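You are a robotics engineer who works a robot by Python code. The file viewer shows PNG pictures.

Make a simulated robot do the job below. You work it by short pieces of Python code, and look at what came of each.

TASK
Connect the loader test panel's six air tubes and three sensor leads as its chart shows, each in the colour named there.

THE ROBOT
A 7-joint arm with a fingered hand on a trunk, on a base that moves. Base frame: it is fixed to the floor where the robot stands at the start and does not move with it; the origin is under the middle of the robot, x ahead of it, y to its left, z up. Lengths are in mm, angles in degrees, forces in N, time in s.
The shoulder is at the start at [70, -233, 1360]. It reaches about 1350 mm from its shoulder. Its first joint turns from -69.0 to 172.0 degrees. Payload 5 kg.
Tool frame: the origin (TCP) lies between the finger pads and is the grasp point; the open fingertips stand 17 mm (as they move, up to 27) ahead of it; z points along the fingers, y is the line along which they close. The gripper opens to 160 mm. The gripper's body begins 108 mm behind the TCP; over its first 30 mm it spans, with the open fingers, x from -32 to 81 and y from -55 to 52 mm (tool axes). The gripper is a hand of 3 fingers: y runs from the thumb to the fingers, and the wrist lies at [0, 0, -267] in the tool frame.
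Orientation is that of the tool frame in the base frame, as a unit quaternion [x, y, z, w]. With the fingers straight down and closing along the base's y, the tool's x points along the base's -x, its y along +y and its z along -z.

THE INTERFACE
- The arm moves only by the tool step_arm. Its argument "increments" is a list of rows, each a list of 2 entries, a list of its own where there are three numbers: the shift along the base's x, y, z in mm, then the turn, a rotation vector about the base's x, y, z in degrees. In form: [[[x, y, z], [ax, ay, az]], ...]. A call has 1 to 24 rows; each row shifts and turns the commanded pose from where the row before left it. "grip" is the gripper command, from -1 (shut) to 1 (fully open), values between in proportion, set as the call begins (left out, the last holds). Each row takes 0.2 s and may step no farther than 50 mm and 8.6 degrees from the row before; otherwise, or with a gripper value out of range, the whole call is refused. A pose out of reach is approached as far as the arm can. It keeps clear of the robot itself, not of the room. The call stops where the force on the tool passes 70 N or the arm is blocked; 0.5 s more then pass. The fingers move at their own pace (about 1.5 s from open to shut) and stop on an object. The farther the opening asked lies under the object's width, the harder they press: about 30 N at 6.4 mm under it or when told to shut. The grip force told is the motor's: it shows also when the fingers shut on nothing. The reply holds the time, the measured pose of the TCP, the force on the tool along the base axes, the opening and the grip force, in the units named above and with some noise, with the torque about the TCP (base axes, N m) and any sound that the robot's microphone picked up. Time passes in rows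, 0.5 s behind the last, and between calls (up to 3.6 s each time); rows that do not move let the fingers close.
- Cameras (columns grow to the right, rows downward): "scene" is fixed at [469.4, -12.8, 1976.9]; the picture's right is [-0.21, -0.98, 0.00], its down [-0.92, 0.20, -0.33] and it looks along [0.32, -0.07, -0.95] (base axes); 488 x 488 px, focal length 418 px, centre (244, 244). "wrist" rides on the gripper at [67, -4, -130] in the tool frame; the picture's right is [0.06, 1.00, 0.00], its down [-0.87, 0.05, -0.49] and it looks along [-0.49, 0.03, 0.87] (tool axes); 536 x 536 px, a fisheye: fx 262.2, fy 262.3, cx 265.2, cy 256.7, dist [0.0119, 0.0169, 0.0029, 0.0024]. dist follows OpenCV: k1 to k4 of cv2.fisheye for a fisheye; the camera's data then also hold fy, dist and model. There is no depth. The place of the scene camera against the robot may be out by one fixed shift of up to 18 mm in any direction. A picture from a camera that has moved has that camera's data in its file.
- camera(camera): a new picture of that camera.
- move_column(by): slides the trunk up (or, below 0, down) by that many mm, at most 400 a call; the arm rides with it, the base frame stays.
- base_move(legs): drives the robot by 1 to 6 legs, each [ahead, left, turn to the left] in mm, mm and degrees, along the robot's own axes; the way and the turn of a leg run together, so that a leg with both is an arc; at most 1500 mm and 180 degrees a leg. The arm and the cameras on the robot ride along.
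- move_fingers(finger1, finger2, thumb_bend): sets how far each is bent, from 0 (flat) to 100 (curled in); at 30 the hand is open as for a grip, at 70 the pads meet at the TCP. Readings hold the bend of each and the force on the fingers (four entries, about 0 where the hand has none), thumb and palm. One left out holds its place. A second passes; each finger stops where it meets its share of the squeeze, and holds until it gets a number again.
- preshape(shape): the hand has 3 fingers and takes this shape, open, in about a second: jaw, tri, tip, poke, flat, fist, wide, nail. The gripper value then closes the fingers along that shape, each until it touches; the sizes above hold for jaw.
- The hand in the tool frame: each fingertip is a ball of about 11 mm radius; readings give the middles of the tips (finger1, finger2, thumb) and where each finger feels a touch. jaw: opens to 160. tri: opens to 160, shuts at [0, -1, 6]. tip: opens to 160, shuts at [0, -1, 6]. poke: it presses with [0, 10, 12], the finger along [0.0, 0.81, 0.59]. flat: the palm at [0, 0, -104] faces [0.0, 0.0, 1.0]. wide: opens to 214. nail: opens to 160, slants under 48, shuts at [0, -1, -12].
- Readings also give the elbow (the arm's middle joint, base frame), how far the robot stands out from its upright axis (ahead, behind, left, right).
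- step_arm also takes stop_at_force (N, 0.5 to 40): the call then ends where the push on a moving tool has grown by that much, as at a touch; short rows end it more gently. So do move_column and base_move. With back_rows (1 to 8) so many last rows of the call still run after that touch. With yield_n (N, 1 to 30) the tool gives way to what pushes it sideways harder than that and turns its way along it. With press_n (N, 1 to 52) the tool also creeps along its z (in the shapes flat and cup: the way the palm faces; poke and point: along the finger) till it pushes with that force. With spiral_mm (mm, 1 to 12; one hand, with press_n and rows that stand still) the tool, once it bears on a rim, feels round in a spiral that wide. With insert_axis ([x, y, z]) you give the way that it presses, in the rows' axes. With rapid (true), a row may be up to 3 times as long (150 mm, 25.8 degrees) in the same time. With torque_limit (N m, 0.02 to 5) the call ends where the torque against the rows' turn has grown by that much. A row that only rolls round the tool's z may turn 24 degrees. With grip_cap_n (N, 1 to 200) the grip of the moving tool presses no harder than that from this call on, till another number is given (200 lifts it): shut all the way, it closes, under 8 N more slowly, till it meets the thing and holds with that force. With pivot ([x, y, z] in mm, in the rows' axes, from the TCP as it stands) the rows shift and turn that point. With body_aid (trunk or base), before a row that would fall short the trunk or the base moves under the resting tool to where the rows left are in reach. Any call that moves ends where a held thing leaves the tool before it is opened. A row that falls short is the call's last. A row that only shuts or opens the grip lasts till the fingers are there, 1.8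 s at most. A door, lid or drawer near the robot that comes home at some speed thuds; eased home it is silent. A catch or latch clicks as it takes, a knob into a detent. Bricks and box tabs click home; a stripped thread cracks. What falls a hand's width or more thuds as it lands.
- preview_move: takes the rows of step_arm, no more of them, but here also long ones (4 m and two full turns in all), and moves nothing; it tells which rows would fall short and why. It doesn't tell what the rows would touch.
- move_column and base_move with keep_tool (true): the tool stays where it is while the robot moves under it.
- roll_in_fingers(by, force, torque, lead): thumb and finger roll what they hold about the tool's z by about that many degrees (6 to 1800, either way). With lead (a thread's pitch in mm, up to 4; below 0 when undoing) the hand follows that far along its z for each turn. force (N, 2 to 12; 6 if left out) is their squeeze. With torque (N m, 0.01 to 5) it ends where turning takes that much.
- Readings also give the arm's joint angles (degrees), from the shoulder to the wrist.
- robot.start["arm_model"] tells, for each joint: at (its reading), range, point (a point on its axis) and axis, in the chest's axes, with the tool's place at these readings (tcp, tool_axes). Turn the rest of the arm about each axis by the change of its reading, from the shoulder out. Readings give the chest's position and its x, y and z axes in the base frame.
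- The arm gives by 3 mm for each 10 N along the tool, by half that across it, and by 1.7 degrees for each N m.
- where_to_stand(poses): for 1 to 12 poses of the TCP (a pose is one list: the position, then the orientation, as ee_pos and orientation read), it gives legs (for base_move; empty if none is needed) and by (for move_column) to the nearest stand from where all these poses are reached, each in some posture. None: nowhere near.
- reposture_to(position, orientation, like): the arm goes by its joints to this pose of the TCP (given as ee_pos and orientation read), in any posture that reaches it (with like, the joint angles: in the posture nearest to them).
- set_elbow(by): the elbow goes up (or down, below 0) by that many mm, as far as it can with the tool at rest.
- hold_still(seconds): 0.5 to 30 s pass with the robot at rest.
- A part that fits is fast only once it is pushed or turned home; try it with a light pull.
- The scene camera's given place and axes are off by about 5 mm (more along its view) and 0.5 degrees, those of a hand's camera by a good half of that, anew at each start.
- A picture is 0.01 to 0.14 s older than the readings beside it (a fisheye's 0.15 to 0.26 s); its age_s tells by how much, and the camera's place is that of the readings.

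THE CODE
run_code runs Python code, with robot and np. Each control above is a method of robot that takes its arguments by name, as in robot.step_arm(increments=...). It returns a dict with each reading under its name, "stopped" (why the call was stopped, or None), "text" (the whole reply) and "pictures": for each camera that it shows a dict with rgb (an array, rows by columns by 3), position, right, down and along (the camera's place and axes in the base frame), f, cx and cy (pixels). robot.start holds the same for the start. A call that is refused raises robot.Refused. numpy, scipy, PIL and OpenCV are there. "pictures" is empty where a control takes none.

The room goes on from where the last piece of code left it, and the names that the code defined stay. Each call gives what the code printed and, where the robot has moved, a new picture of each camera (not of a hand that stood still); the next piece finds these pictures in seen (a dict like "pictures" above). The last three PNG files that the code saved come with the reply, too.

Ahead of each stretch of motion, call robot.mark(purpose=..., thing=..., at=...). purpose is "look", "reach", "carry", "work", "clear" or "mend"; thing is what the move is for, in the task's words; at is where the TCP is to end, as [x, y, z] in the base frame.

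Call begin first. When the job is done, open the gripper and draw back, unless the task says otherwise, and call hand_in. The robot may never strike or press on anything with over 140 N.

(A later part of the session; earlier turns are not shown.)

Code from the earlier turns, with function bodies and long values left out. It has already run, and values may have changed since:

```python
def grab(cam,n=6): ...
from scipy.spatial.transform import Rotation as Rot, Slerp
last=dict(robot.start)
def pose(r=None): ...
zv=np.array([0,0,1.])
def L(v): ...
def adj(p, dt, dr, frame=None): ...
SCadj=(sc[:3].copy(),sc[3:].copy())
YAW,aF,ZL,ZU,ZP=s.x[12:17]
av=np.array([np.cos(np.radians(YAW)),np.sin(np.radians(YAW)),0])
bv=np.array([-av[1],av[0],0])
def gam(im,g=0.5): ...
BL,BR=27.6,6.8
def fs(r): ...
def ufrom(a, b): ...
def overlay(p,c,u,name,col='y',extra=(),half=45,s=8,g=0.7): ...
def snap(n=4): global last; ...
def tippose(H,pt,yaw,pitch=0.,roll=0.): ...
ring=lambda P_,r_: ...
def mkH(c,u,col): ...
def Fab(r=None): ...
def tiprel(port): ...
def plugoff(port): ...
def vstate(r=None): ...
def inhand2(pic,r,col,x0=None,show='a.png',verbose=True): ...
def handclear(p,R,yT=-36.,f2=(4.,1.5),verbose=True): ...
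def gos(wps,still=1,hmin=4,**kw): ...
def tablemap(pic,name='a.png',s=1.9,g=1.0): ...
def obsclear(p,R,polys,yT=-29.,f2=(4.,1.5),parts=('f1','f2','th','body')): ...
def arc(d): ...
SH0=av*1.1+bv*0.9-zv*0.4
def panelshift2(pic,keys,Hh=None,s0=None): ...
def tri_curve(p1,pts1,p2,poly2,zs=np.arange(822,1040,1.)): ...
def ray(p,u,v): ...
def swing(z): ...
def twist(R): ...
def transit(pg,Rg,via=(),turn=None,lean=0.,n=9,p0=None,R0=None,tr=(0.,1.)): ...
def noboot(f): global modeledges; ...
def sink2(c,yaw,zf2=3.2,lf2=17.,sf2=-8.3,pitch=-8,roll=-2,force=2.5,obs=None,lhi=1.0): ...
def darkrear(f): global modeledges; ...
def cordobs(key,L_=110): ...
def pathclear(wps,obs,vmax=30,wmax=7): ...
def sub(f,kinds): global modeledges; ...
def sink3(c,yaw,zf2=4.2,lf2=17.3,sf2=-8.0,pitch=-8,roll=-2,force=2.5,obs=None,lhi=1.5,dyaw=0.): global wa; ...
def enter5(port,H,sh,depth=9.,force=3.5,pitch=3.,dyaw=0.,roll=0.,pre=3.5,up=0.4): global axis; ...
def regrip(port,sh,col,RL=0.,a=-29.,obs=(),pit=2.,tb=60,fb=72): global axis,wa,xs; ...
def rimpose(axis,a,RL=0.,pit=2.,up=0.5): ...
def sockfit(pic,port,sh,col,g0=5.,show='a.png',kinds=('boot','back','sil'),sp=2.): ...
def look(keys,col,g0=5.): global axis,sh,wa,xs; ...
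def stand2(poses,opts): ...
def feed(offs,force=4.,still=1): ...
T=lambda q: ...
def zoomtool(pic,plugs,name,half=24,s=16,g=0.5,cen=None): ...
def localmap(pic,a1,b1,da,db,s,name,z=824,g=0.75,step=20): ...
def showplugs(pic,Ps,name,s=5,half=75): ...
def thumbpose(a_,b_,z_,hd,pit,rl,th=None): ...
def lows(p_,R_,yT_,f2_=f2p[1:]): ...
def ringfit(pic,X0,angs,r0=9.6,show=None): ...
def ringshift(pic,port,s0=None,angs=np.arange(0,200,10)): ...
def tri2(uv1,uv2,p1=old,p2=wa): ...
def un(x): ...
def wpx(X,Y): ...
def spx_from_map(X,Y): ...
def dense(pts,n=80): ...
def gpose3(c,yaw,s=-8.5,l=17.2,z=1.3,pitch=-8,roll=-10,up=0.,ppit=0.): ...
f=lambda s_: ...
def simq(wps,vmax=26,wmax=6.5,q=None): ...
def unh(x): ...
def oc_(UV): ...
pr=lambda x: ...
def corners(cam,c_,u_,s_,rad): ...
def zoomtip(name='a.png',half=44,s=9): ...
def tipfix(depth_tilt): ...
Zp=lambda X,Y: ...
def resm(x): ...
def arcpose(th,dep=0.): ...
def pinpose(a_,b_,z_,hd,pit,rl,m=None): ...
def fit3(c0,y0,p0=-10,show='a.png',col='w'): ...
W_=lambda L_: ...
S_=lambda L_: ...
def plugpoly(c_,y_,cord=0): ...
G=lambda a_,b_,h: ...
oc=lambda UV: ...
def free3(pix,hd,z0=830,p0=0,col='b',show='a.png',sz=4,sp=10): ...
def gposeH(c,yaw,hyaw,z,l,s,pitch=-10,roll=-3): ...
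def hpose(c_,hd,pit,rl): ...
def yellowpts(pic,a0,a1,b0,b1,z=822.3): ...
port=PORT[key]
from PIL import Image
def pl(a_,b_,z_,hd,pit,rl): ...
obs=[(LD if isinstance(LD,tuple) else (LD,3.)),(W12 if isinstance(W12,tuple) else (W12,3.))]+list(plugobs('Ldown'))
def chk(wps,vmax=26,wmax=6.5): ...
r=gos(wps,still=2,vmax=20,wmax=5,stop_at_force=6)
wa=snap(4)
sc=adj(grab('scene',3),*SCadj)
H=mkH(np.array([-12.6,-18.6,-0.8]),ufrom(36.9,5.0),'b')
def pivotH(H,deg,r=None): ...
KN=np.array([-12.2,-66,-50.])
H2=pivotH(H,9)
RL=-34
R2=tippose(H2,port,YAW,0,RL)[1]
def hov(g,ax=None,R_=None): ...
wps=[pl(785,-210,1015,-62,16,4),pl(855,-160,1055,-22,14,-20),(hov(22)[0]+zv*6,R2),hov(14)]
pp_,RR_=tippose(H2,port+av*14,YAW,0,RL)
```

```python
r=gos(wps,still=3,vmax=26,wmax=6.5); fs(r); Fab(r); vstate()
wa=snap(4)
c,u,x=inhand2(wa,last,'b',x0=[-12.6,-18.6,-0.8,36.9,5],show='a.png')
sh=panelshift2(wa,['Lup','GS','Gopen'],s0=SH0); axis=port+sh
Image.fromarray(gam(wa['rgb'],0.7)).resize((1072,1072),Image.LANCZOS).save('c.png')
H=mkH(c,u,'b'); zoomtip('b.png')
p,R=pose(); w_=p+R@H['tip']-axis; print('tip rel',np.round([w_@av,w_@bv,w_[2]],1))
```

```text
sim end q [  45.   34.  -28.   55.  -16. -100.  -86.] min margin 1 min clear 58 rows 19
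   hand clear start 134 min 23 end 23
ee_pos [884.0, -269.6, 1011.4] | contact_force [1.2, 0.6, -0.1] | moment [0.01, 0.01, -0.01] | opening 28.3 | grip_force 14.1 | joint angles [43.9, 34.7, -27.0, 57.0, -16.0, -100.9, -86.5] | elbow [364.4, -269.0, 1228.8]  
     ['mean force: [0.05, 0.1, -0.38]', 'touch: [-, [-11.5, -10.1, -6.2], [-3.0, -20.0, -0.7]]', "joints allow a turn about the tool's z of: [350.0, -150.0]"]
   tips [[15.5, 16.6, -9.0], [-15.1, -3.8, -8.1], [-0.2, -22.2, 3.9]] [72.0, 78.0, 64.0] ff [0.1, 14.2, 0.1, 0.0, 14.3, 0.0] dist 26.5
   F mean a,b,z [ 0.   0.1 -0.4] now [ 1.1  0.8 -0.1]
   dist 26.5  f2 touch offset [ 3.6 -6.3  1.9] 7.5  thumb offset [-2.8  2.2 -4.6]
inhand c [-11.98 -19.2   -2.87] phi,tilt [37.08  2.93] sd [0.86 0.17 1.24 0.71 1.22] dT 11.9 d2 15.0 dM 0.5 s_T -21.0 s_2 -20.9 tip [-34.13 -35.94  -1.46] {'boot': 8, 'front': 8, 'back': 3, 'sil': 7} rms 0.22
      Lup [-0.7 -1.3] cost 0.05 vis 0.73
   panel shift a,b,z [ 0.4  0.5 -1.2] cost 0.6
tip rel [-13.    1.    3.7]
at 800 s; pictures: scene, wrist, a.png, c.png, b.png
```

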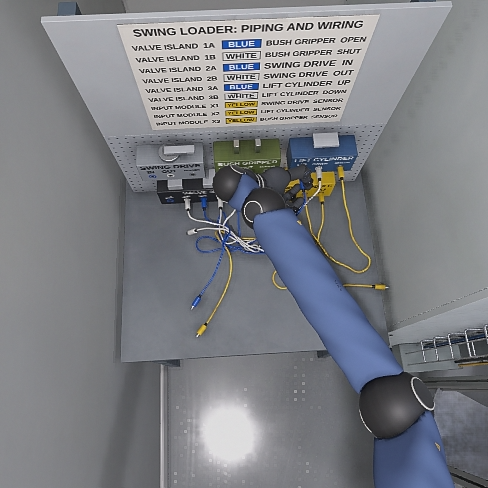

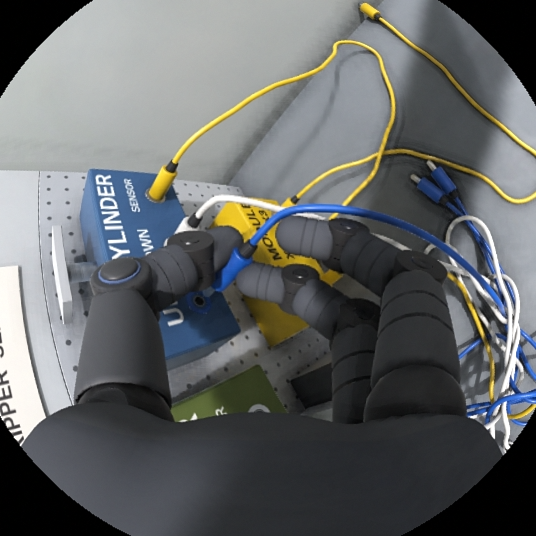

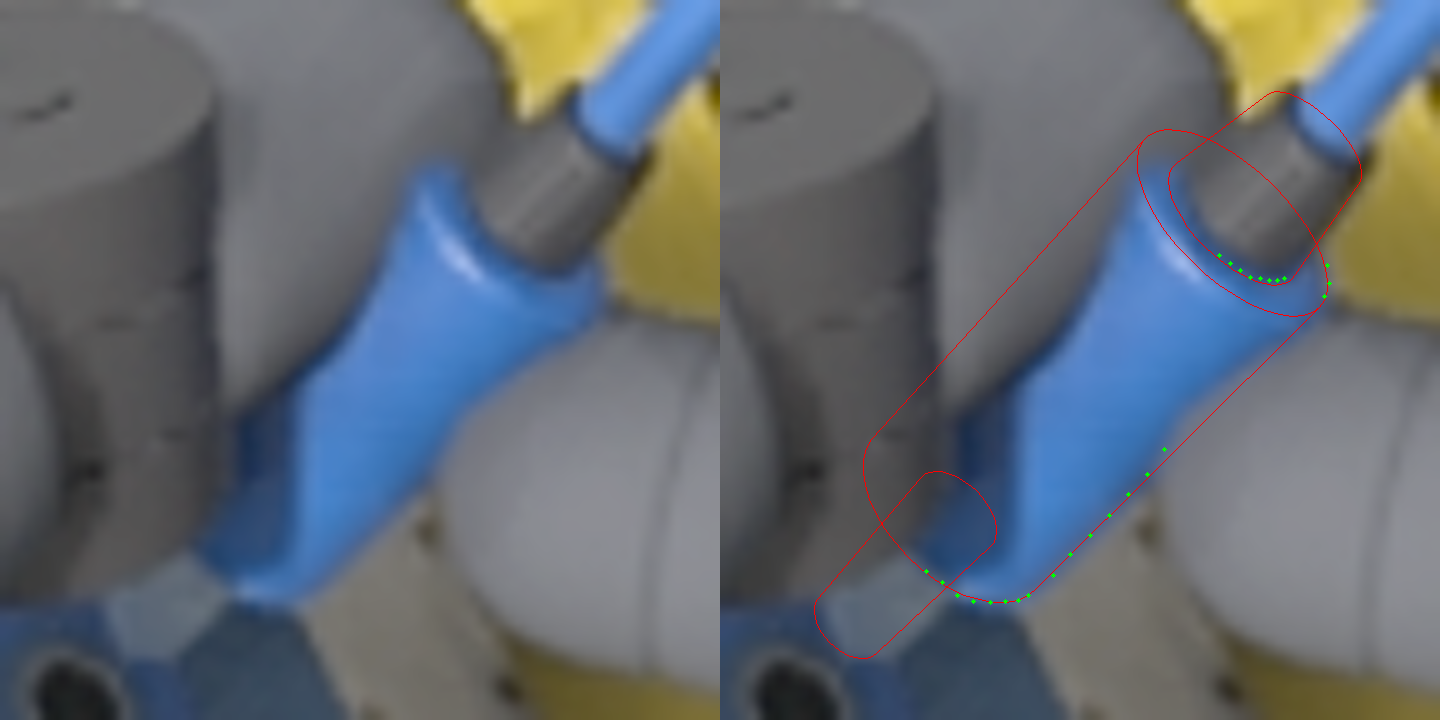

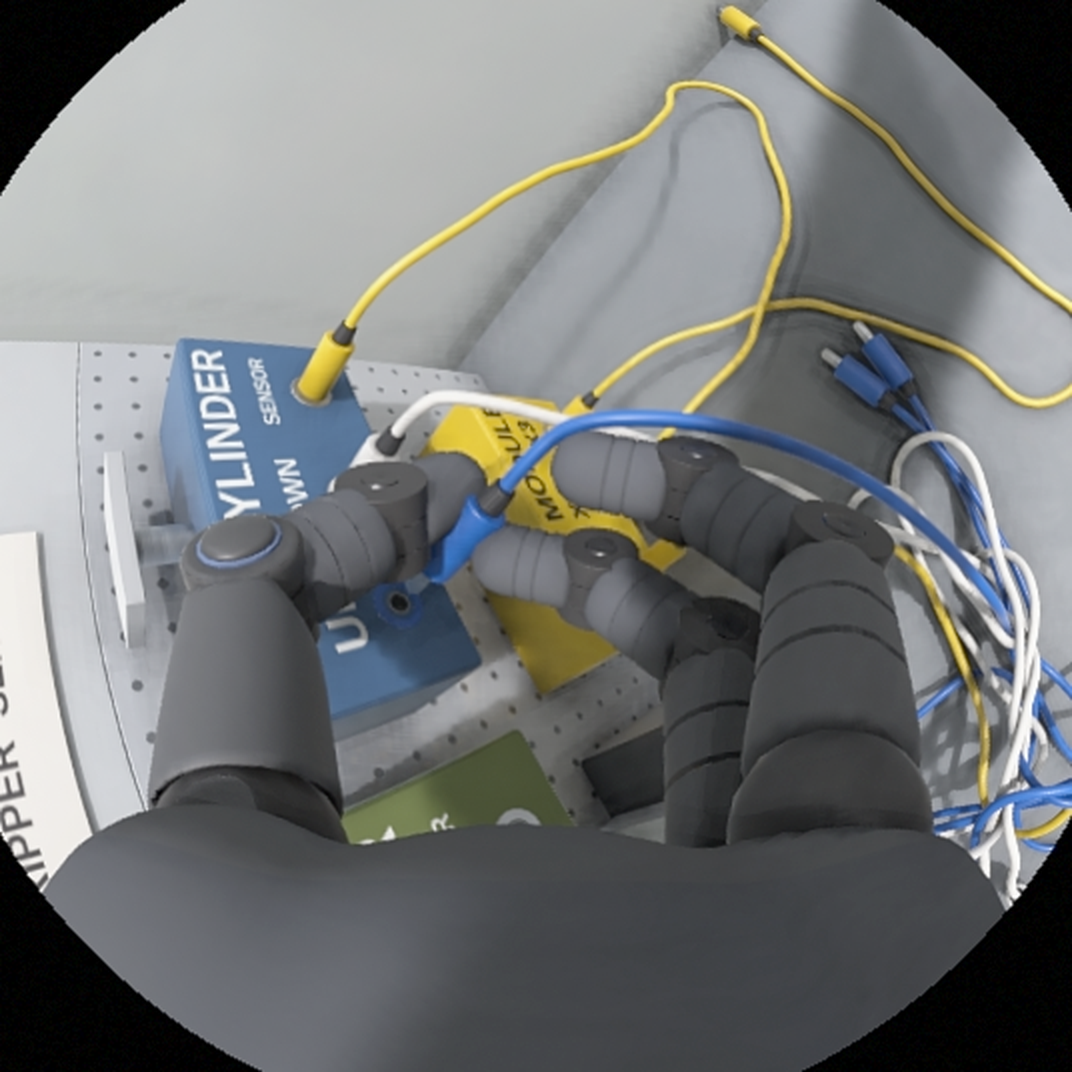

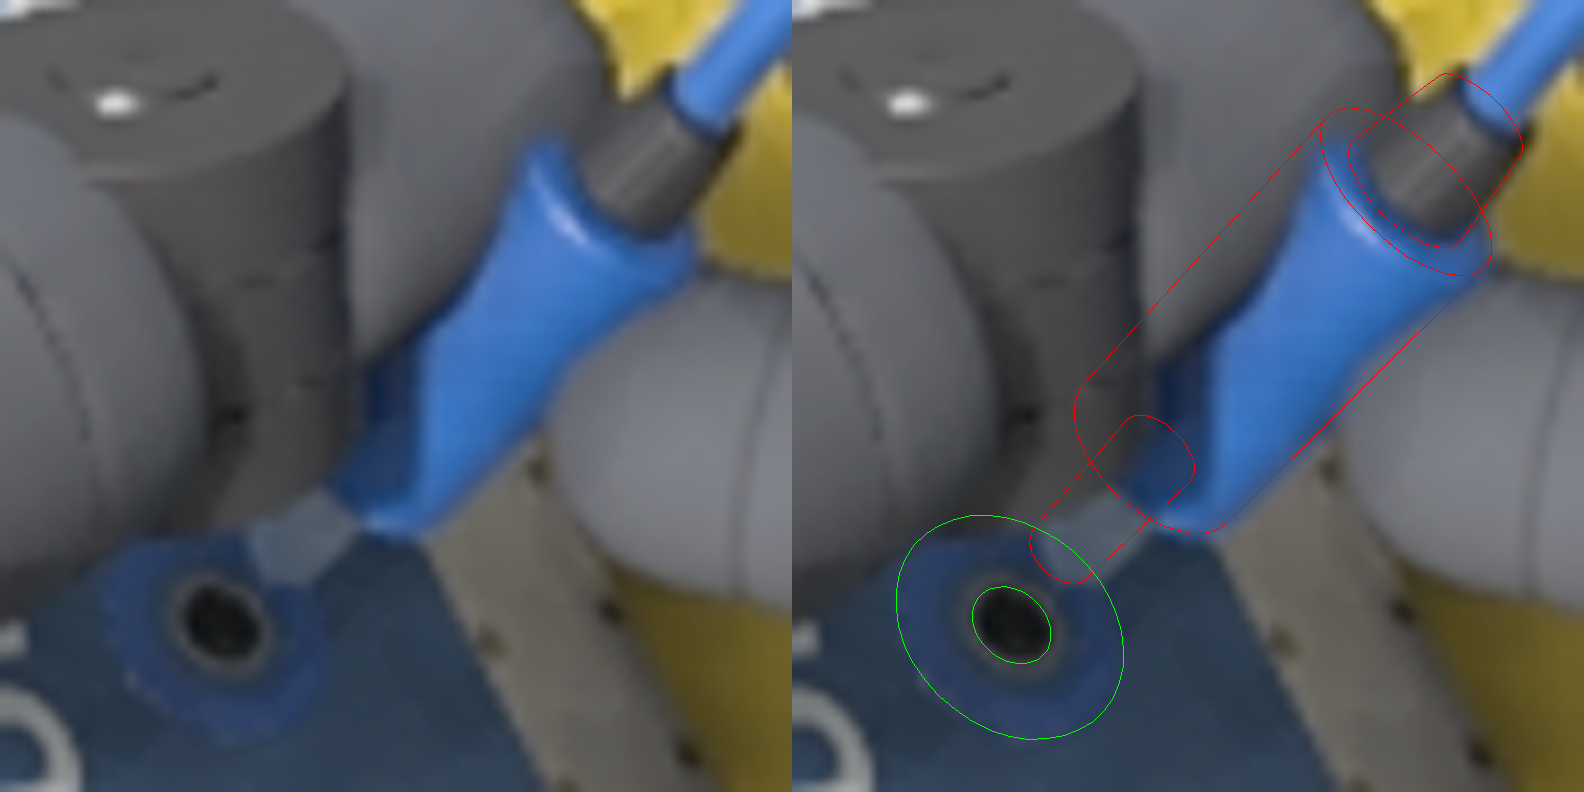

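```python
H=mkH(np.array([-12.1,-19.1,-2.5]),ufrom(37.0,3.6),'b')
H2=pivotH(H,9.5); R2=tippose(H2,port,YAW,0,RL)[1]
pg,Rg=hov(4.5,axis,R2); print((pg-pose()[0]).round(1),'knuckle gap %.1f'%(-(pg+Rg@KN-axis)@av))
r=gos([(pg,Rg)],still=3,vmax=4,wmax=2,stop_at_force=4); fs(r); Fab(r); vstate()
wa=snap(5)
c,u,x=inhand2(wa,last,'b',x0=[-12.1,-19.1,-2.5,37,3.6],show='a.png')
sh=panelshift2(wa,['Lup','GS','Gopen'],Hh=H,s0=sh); axis=port+sh
zoomtip('b.png')
p,R=pose(); w_=p+R@H['tip']-axis; print('tip rel',np.round([w_@av,w_@bv,w_[2]],1)); w_=p+R@mkH(c,u,'b')['tip']-axis; print('tip rel new fit',np.round([w_@av,w_@bv,w_[2]],1))
```

```text
[ 8.1 -1.3 -2.7] knuckle gap 17.0
sim end q [ 46.  34. -29.  52. -16. -99. -86.] min margin 15 min clear 45 rows 5
   hand clear start 22 min 13 end 13
ee_pos [892.7, -271.9, 1007.4] | contact_force [0.2, -0.6, 0.1] | moment [0.01, 0.0, -0.03] | opening 28.3 | grip_force 13.9 | joint angles [46.1, 34.1, -29.2, 53.2, -15.6, -100.2, -85.9] | elbow [374.9, -255.6, 1238.6]  
     ['mean force: [-0.06, 0.16, -0.12]', 'touch: [-, [-10.3, -9.3, -6.2], [-3.0, -19.9, -0.6]]', "joints allow a turn about the tool's z of: [360.0, -150.0]"]
   tips [[15.5, 16.6, -9.0], [-15.1, -3.8, -8.1], [-0.2, -22.2, 3.9]] [72.0, 78.0, 64.0] ff [0.0, 14.0, 0.1, 0.0, 14.2, 0.0] dist 26.5
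   F mean a,b,z [-0.1  0.1 -0.1] now [ 0.3 -0.6  0.1]
   dist 26.5  f2 touch offset [ 4.8 -5.5  1.9] 7.5  thumb offset [-2.8  2.3 -4.5]
inhand c [-12.12 -19.28  -2.82] phi,tilt [37.25  2.13] sd [0.87 0.17 1.26 0.72 1.26] dT 11.8 d2 15.0 dM 0.5 s_T -21.3 s_2 -21.0 tip [-34.23 -36.1   -1.79] {'boot': 8, 'front': 7, 'back': 3, 'sil': 7} rms 0.24
no ports
tip rel [-5.1  0.5 -0.8]
tip rel new fit [-5.1  1.1  0.1]
at 806 s; pictures: scene, wrist, a.png, b.png
```

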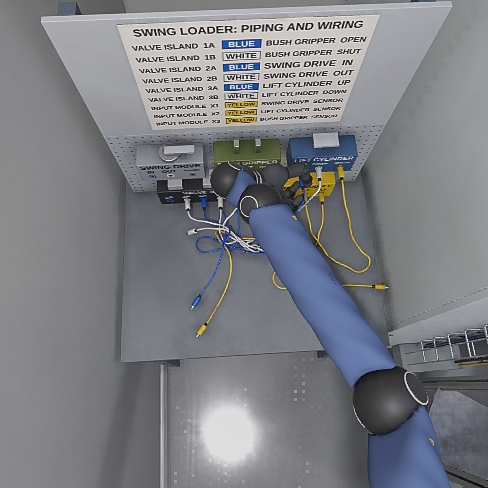

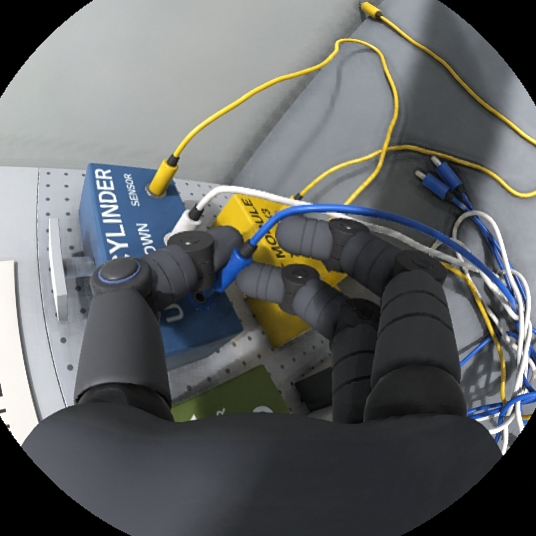

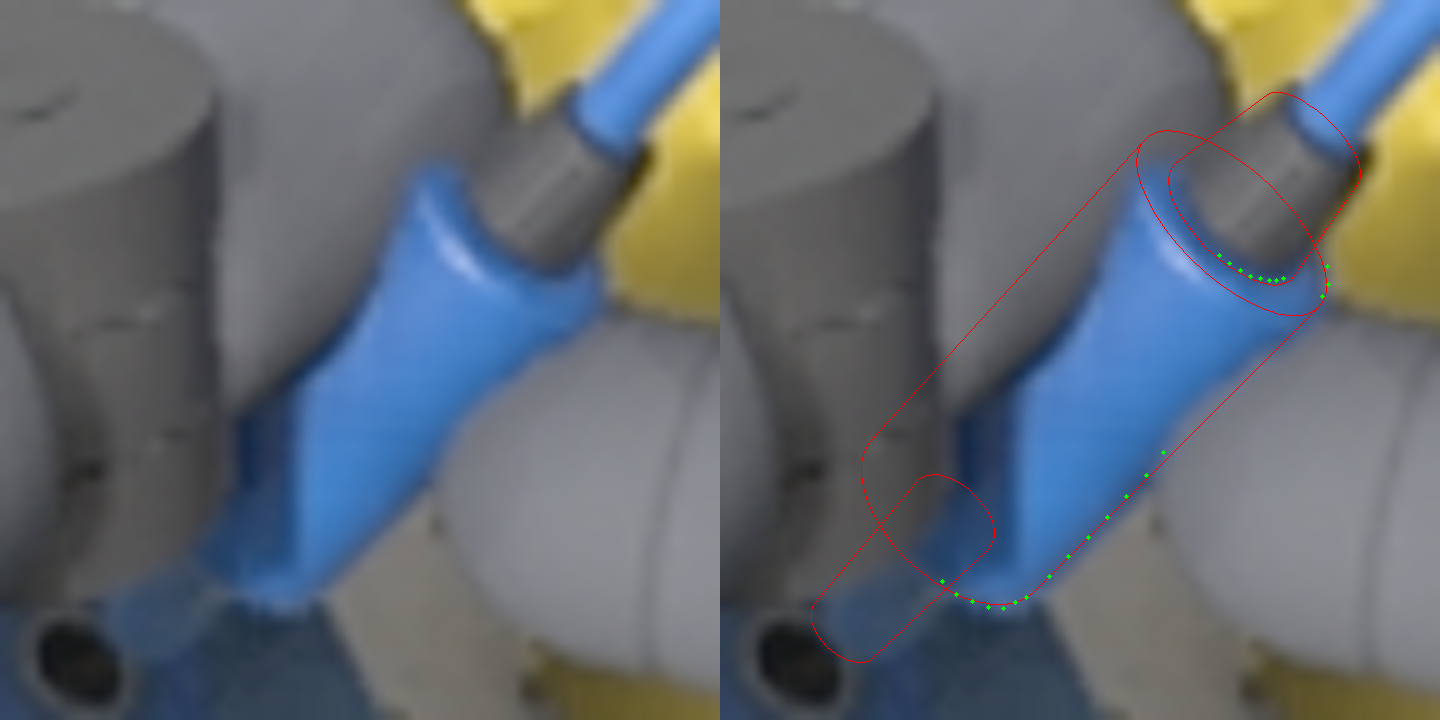

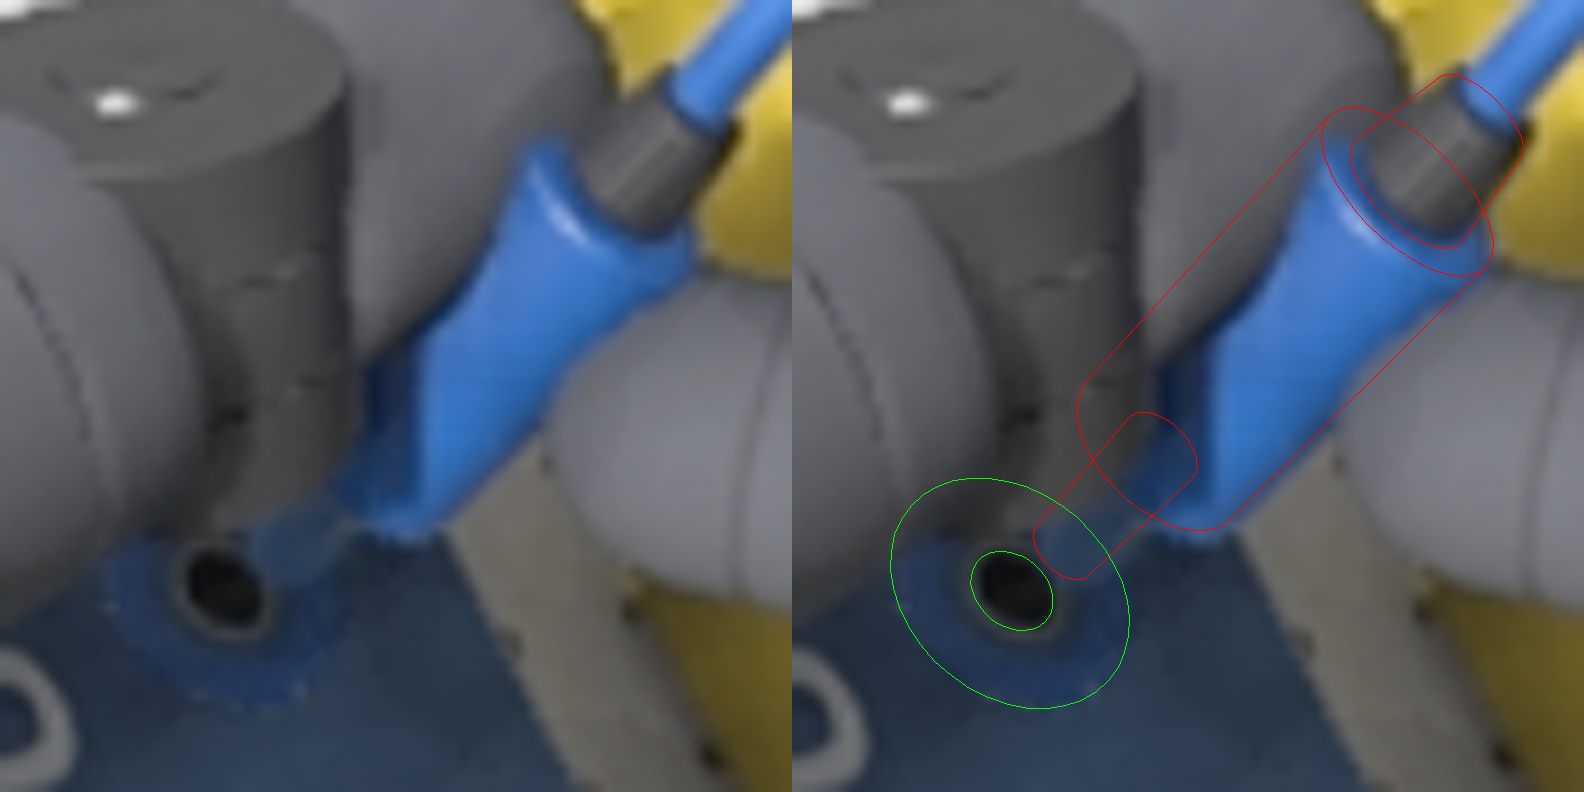

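```python
robot.mark(purpose='work',thing='push blue tube into LIFT CYLINDER UP',at=L(pose()[0]+av*20))
p,R=pose(); w_=p+R@H2['pin']-axis; print('pinch rel',np.round([w_@av,w_@bv,w_[2]],1))
r=feed([(2,-0.5,0.2,0),(4,-0.7,0.3,0),(6,-0.7,0.3,0),(8,-0.6,0.5,0),(10,-0.4,0.8,0),(11.5,-0.2,1.1,0)],force=5,still=2)
wa=snap(4); zoomtip('b.png'); tiprel(axis)
p,R=pose(); w_=p+R@H['tip']-axis; print('tip rel',np.round([w_@av,w_@bv,w_[2]],1),'knuckle gap %.1f'%(-(p+R@KN-axis)@av))
```

```text
pinch rel [-39.6  -1.2  -6.3]
   hand clear {'f1': 52.6, 'f2': 16.7, 'th': 2.3, 'body': 15.9}
   link 10.5
ee_pos [902.4, -272.8, 1007.9] | contact_force [-2.3, -0.5, -0.5] | moment [0.0, -0.05, -0.03] | opening 28.4 | grip_force 15.1 | joint angles [47.6, 33.8, -30.3, 50.6, -15.6, -98.8, -85.8] | elbow [384.6, -247.0, 1244.5] | STOP stopped in row 7: the force on the tool changed by as much as was asked; the commanded pose now lies on the row's line, as far along as the tool got
     ['touch: [-, [-10.5, -9.6, -5.9], [-3.2, -20.2, -1.5]]', "joints allow a turn about the tool's z of: [350.0, -150.0]", "stopped in row 7: the force on the tool changed by as much as was asked; the commanded pose now lies on the row's line, as far along as the tool got"]
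   tips [[15.5, 16.6, -9.0], [-15.1, -3.8, -8.1], [-0.2, -22.2, 3.9]] [72.0, 78.0, 64.0] ff [0.0, 14.3, 0.0, 0.0, 15.8, 0.0] dist 26.5
   F mean a,b,z [-2.2 -0.8 -0.5] now [-2.2 -0.8 -0.5]
   dist 26.5  f2 touch offset [ 4.6 -5.8  2.2] 7.7  thumb offset [-3.   2.  -5.4]
    f2 [-28.6  12.1 -11.8] th [-28.8 -13.1  -3.6] touch-f2 [-28.9   5.3  -8.2] touch-th [-28.5  -6.8  -2.1]
tip rel [5.5 0.2 0. ] knuckle gap 7.3
at 808 s; pictures: scene, wrist, b.png
```

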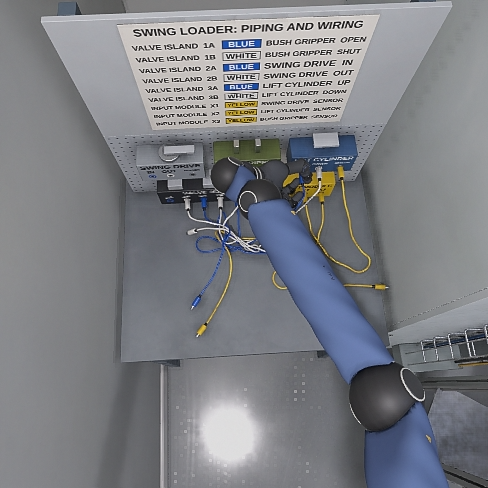

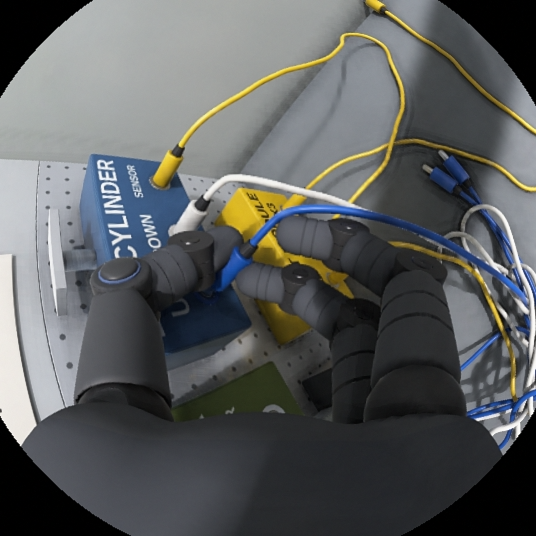

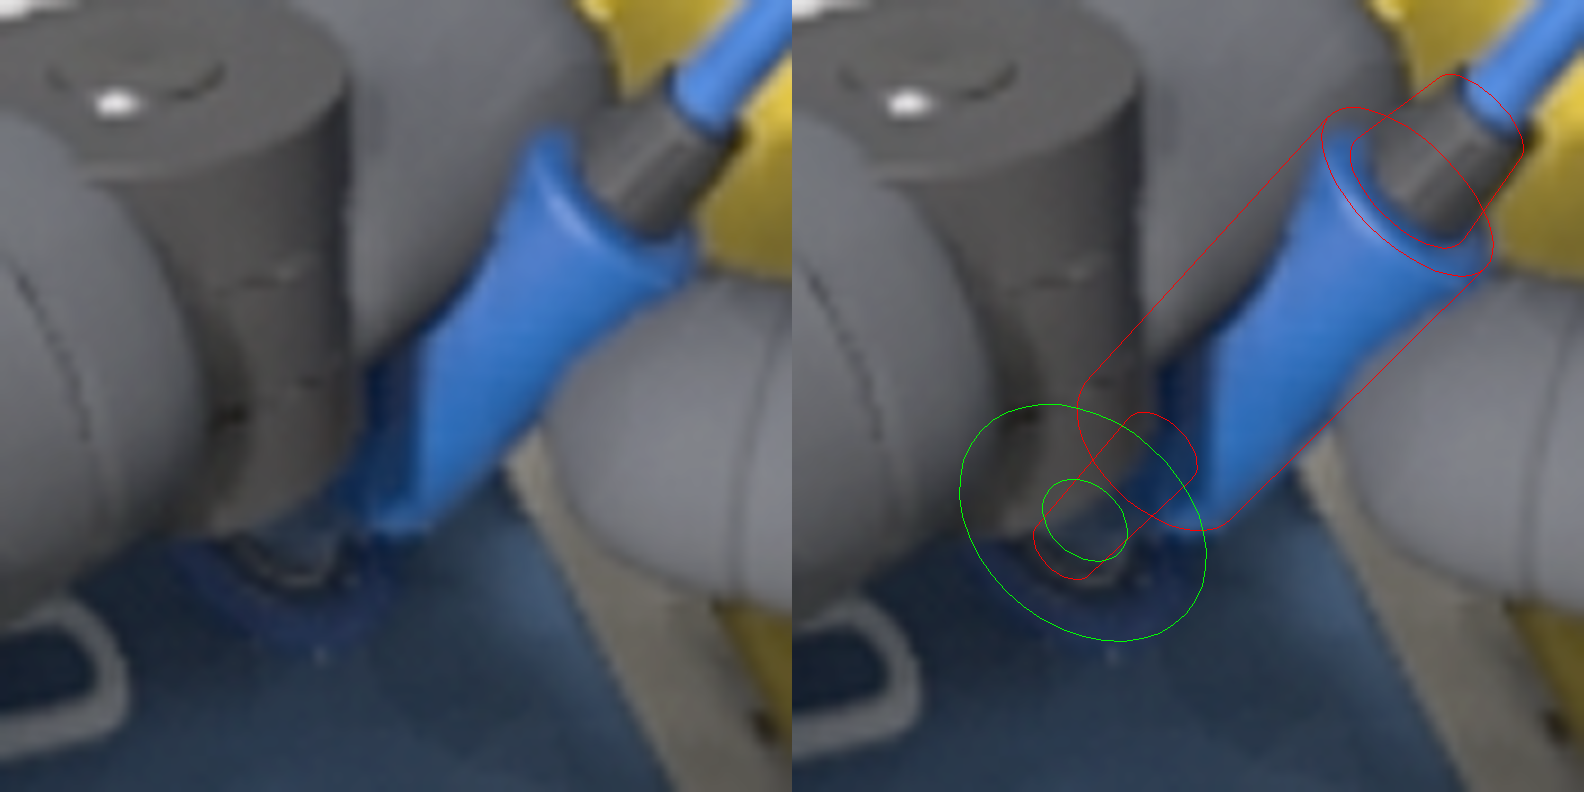

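```python
r=feed([(1.2,0.15,0.9,0),(2.3,0.3,1.9,0),(3.3,0.5,3.0,0.5),(4.3,0.6,4.0,1.5),(5.3,0.7,4.8,3),(6.2,0.7,5.2,4.5)],force=9,still=2)
wa=snap(4); zoomtip('b.png'); tiprel(axis); plugoff(axis)
c,u,x=inhand2(wa,last,'b',x0=[-12.1,-18,-1,32,13],show='a.png')
p,R=pose(); Hn=mkH(c,u,'b'); w_=p+R@Hn['tip']-axis; print('tip rel',np.round([w_@av,w_@bv,w_[2]],1),'dir',np.round([(R@u)@bv,(R@u)[2]],2),'knuckle gap %.1f'%(-(p+R@KN-axis)@av))
```

```text
hand clear {'f1': 46.6, 'f2': 10.7, 'th': 2.4, 'body': 16.9}
   link 9.3
ee_pos [906.7, -273.9, 1010.7] | contact_force [-9.2, 1.0, -3.8] | moment [0.0, -0.02, -0.08] | opening 27.9 | grip_force 15.1 | joint angles [47.1, 34.9, -32.6, 52.5, -14.2, -97.2, -83.2] | elbow [378.9, -257.5, 1243.7]  
     ['mean force: [-8.14, 0.9, -3.44]', 'touch: [-, [-11.1, -8.0, -4.7], [-2.6, -18.2, -0.1]]', "joints allow a turn about the tool's z of: [360.0, -150.0]"]
   tips [[15.4, 16.1, -10.7], [-15.1, -1.3, -8.2], [-0.2, -22.2, 3.9]] [72.0, 77.0, 64.0] ff [0.0, 14.6, 0.0, 0.0, 15.3, 0.0] dist 28.4
   F mean a,b,z [-8.2 -0.3 -3.4] now [-9.2 -0.4 -3.8]
   dist 28.4  f2 touch offset [ 4.  -6.7  3.5] 8.6  thumb offset [-2.4  4.  -4. ]
    f2 [-24.8  14.  -10.1] th [-24.4 -12.6  -0.1] touch-f2 [-24.1   6.1  -6.8] touch-th [-25.3  -6.5  -0.8]
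   touch mid rel. axis [-24.7  -0.2  -3.8]
inhand c [-12.6  -17.58  -0.86] phi,tilt [33.33  8.72] sd [1.15 0.19 1.67 0.64 1.19] dT 12.2 d2 16.2 dM 0.7 s_T -20.8 s_2 -21.7 tip [-35.56 -32.67   3.36] {'boot': 9, 'front': 7, 'back': 3, 'sil': 9} rms 0.39
tip rel [10.3  0.2  0.7] dir [0.03 0.13] knuckle gap 7.5
at 810 s; pictures: scene, wrist, b.png, a.png
```

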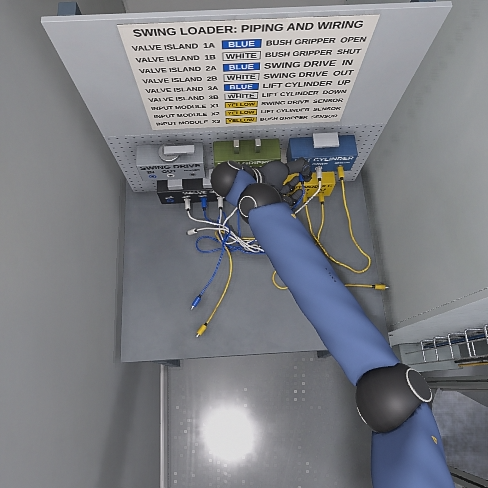

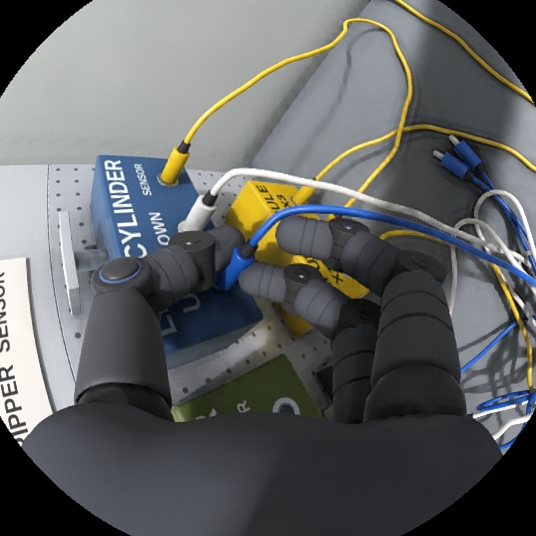

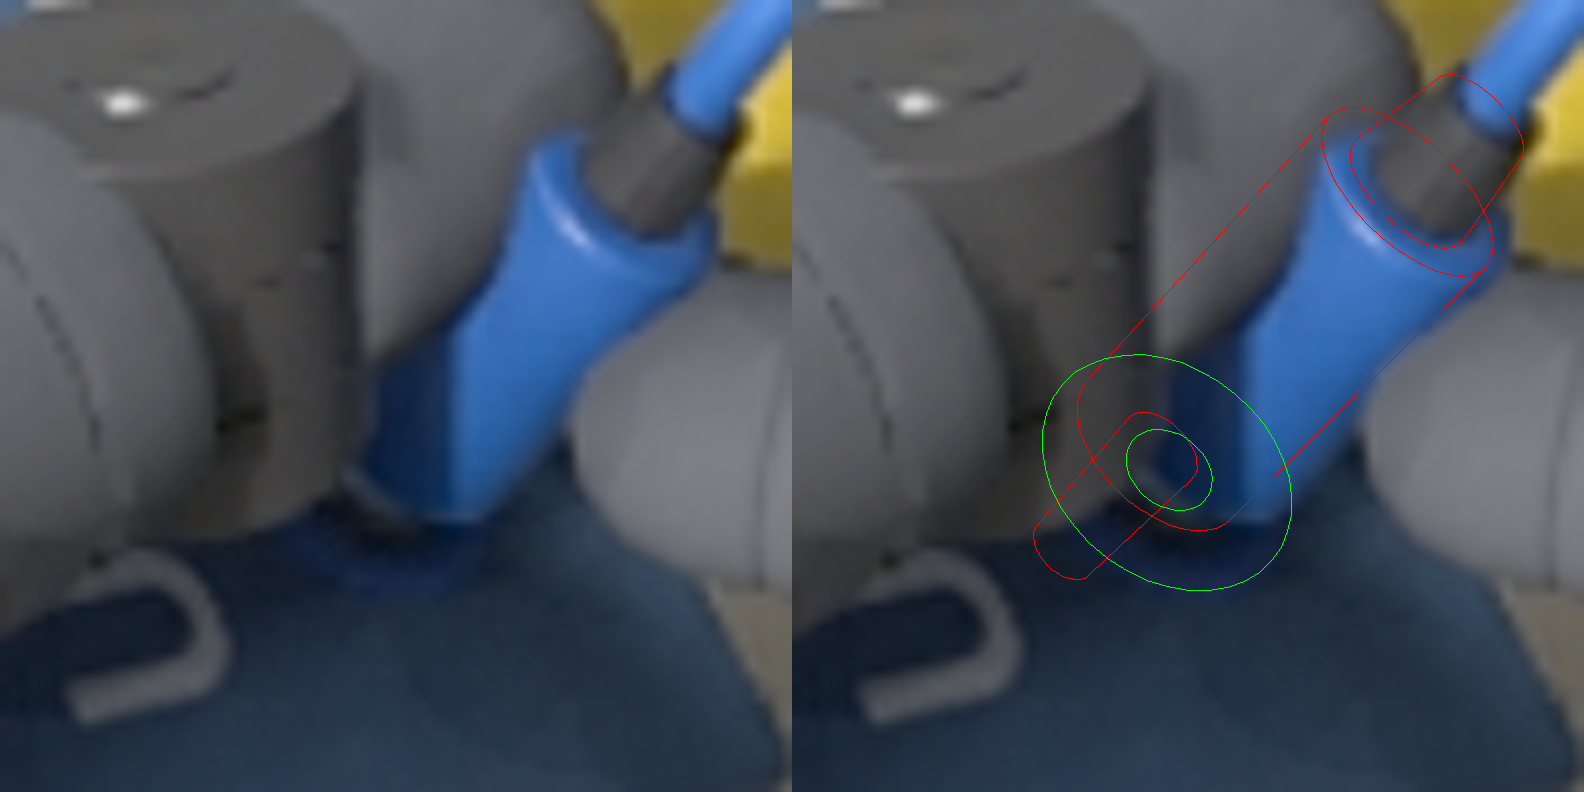

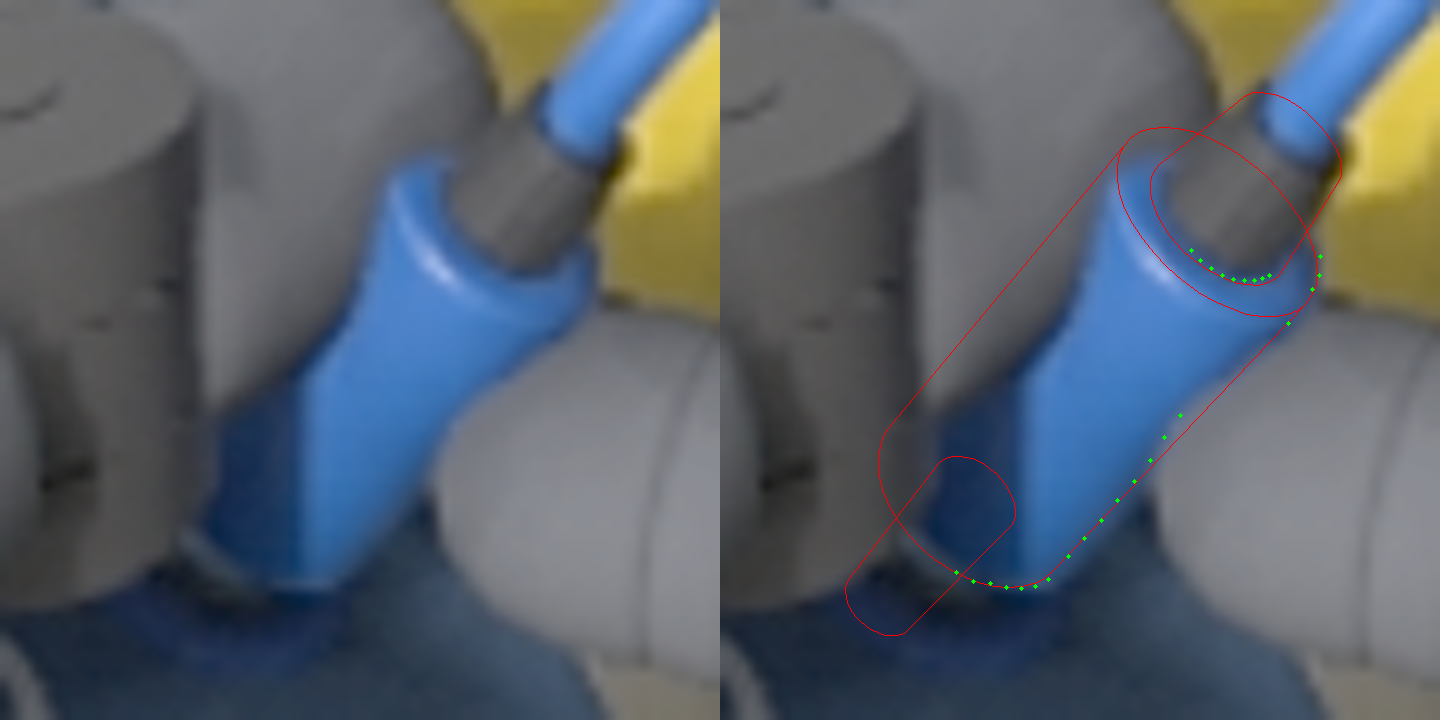

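```python
r=feed([(0.6,0,1,0),(1.2,-0.1,2,0),(2.0,-0.2,3,0),(3.2,-0.3,3.5,0.3),(4.6,-0.5,3.9,0.6),(6,-0.7,4.2,0.9),(7.4,-0.9,4.5,1.2)],force=12,still=2)
wa=snap(4); zoomtip('b.png'); tiprel(axis); plugoff(axis)
c,u,x=inhand2(wa,last,'b',x0=[-12.1,-17,0,31,15],show='a.png')
p,R=pose(); Hn=mkH(c,u,'b'); w_=p+R@Hn['tip']-axis; print('tip rel',np.round([w_@av,w_@bv,w_[2]],1),'dir',np.round([(R@u)@bv,(R@u)[2]],2),'knuckle gap %.1f'%(-(p+R@KN-axis)@av))
```

```text
hand clear {'f1': 40.5, 'f2': 5.8, 'th': -2.5, 'body': 12.4}
   link 4.1
ee_pos [916.2, -274.3, 1013.6] | contact_force [-10.1, 1.3, -3.2] | moment [-0.02, -0.01, -0.02] | opening 26.9 | grip_force 15.1 | joint angles [47.9, 35.0, -33.8, 51.8, -13.7, -96.2, -82.5] | elbow [384.2, -258.0, 1249.1]  
     ['mean force: [-9.4, 0.97, -2.86]', 'touch: [-, [-11.0, -7.9, -5.1], [-3.4, -17.2, -0.7]]', "joints allow a turn about the tool's z of: [350.0, -150.0]", 'heard: snap']
   tips [[15.4, 16.1, -10.7], [-15.1, -0.8, -6.6], [-0.4, -20.9, 3.6]] [72.0, 77.0, 64.0] ff [0.0, 15.8, 0.0, 0.0, 15.0, 0.1] dist 26.9
   F mean a,b,z [-9.4 -0.4 -2.9] now [-10.2  -0.2  -3.2]
   dist 26.9  f2 touch offset [ 4.1 -7.1  1.5] 8.3  thumb offset [-3.   3.7 -4.3]
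    f2 [-16.8  12.7  -7.6] th [-17.4 -12.    3. ] touch-f2 [-16.7   6.   -2.6] touch-th [-17.7  -5.6   2.6]
   touch mid rel. axis [-17.2   0.2   0. ]
inhand c [-11.09 -15.22  -0.39] phi,tilt [30.55 19.89] sd [2.46 0.47 4.67 1.78 3.5 ] dT 11.9 d2 15.1 dM 0.8 s_T -18.4 s_2 -19.6 tip [-33.61 -28.51   9.07] {'boot': 8, 'front': 0, 'back': 3, 'sil': 4} rms 0.21
tip rel [15.7 -3.1 -1. ] dir [-0.08 -0.02] knuckle gap 1.5
at 812 s; pictures: scene, wrist, b.png, a.png
```

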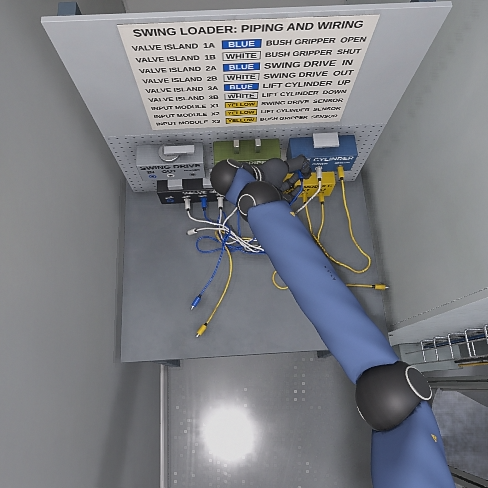

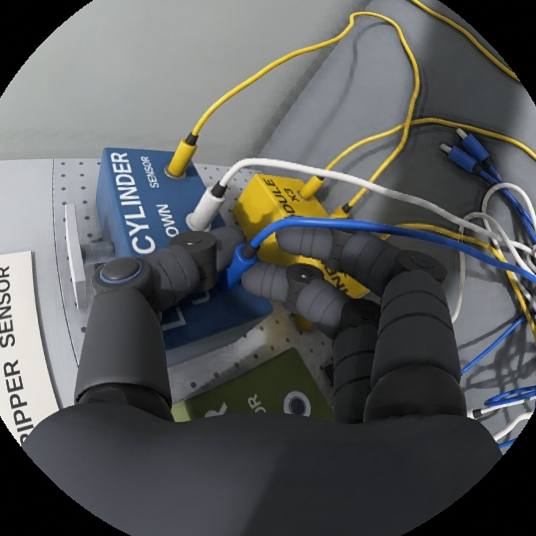

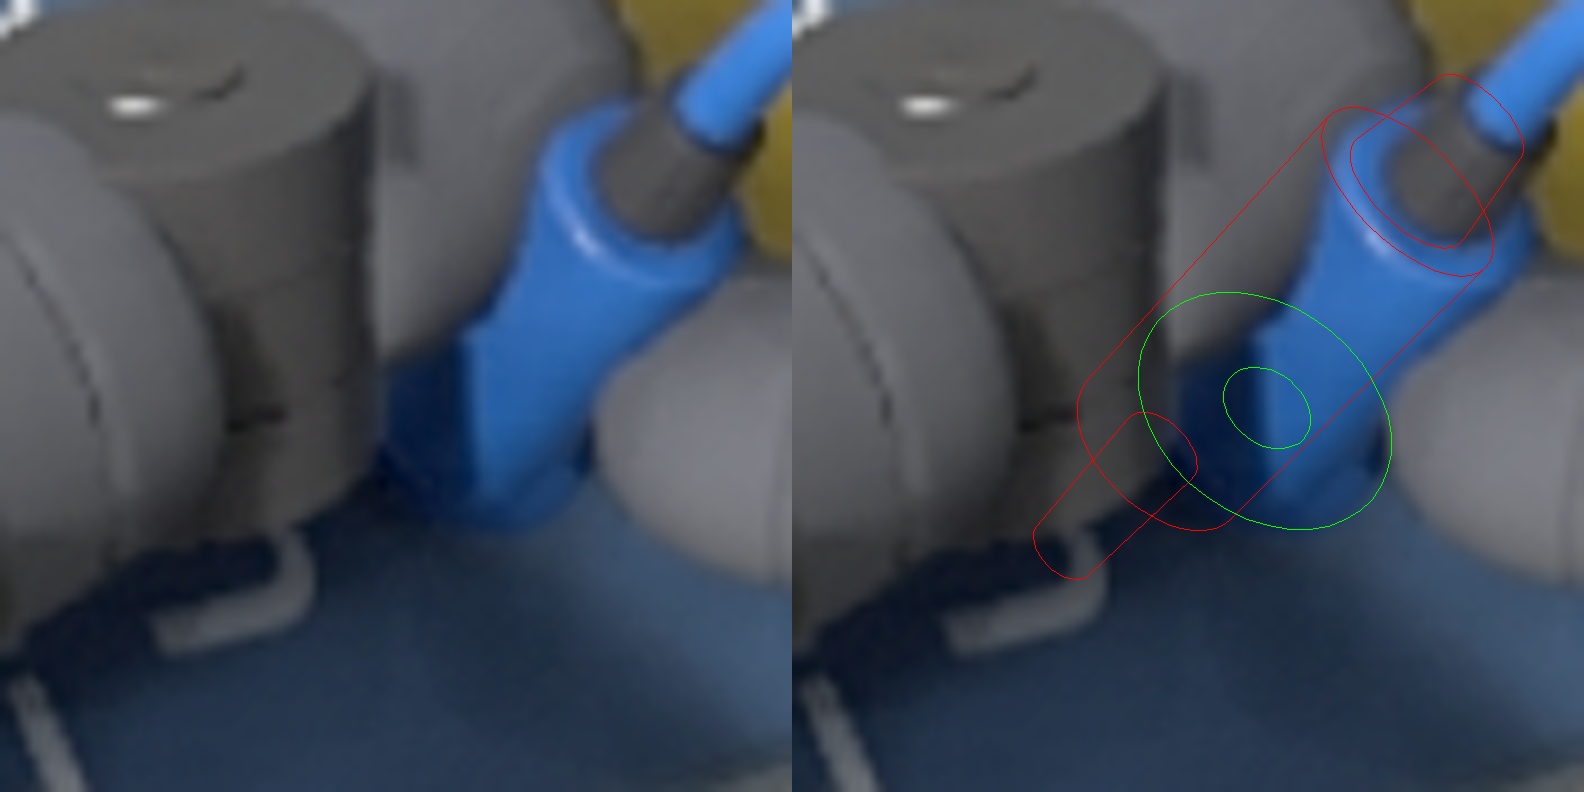

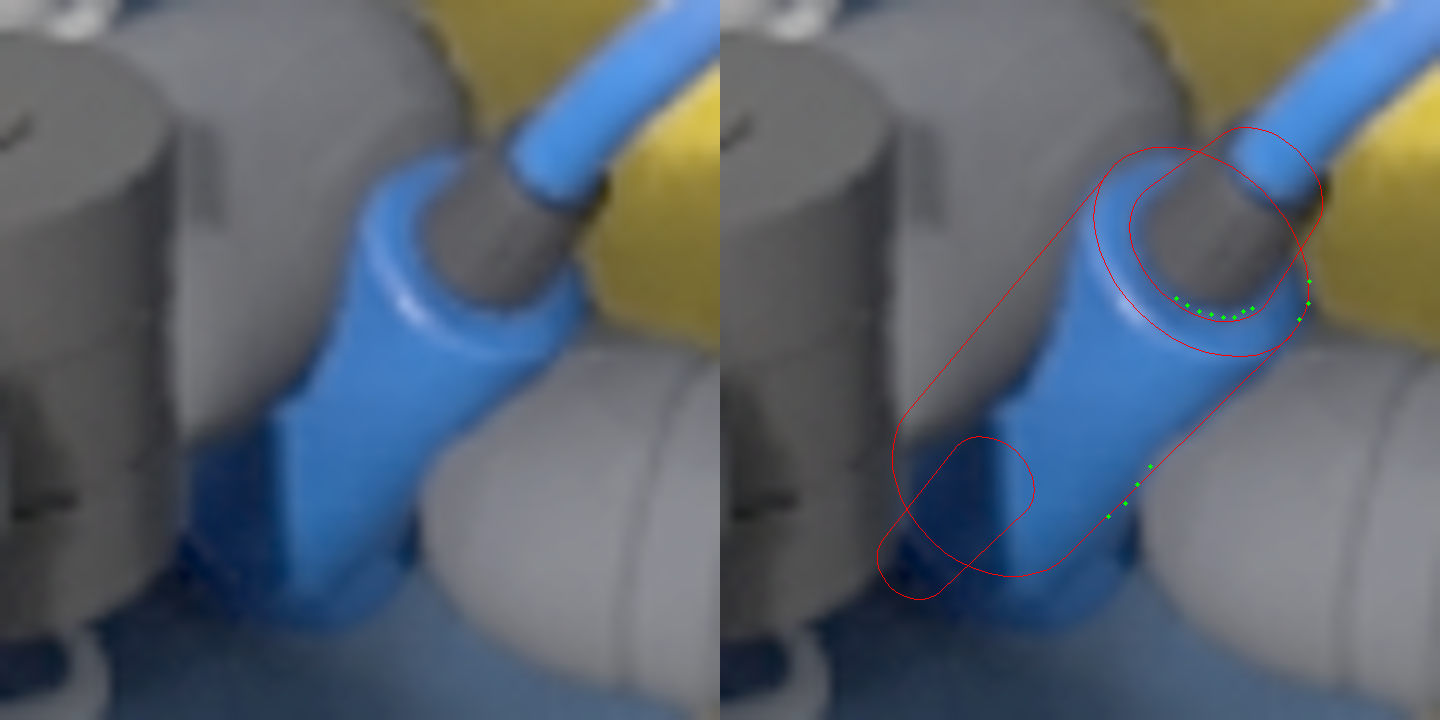

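```python
robot.mark(purpose='work',thing='light pull on blue tube in LIFT CYLINDER UP',at=L(pose()[0]-av*5.5))
r=feed([(-1.4,0.1,-0.2,0),(-2.8,0.2,-0.5,0),(-4.2,0.3,-0.7,0),(-5.5,0.4,-0.9,0)],force=20,still=3)
wa=snap(3); overlay(wa,axis-av*(BL/2),av,'a.png','b',extra=[ring(axis,9.6)]); tiprel(axis)
```

```text
hand clear {'f1': 45.8, 'f2': 10.9, 'th': 3.2, 'body': 17.7}
   link 9.8
ee_pos [913.8, -273.5, 1012.7] | contact_force [6.9, 0.8, -4.2] | moment [-0.03, 0.15, 0.02] | opening 27.1 | grip_force 13.9 | joint angles [47.3, 35.3, -33.2, 53.0, -14.0, -96.8, -82.5] | elbow [384.0, -263.3, 1246.9]  
     ['mean force: [6.47, -0.02, -4.35]', 'touch: [-, [-10.9, -8.2, -4.4], [-3.3, -18.2, -0.6]]', "joints allow a turn about the tool's z of: [360.0, -160.0]"]
   tips [[15.4, 16.1, -10.7], [-15.1, -0.8, -6.6], [-0.4, -20.9, 3.6]] [72.0, 77.0, 64.0] ff [0.1, 15.0, 0.0, 0.1, 12.1, 0.0] dist 26.9
   F mean a,b,z [ 6.4  0.9 -4.4] now [ 6.7  1.8 -4.2]
   dist 26.9  f2 touch offset [ 4.2 -7.4  2.2] 8.8  thumb offset [-2.9  2.7 -4.2]
    f2 [-19.9  12.6  -6.7] th [-20.3 -12.1   3.9] touch-f2 [-19.4   5.2  -2. ] touch-th [-20.2  -6.4   4.2]
at 813 s; pictures: scene, wrist, a.png
```

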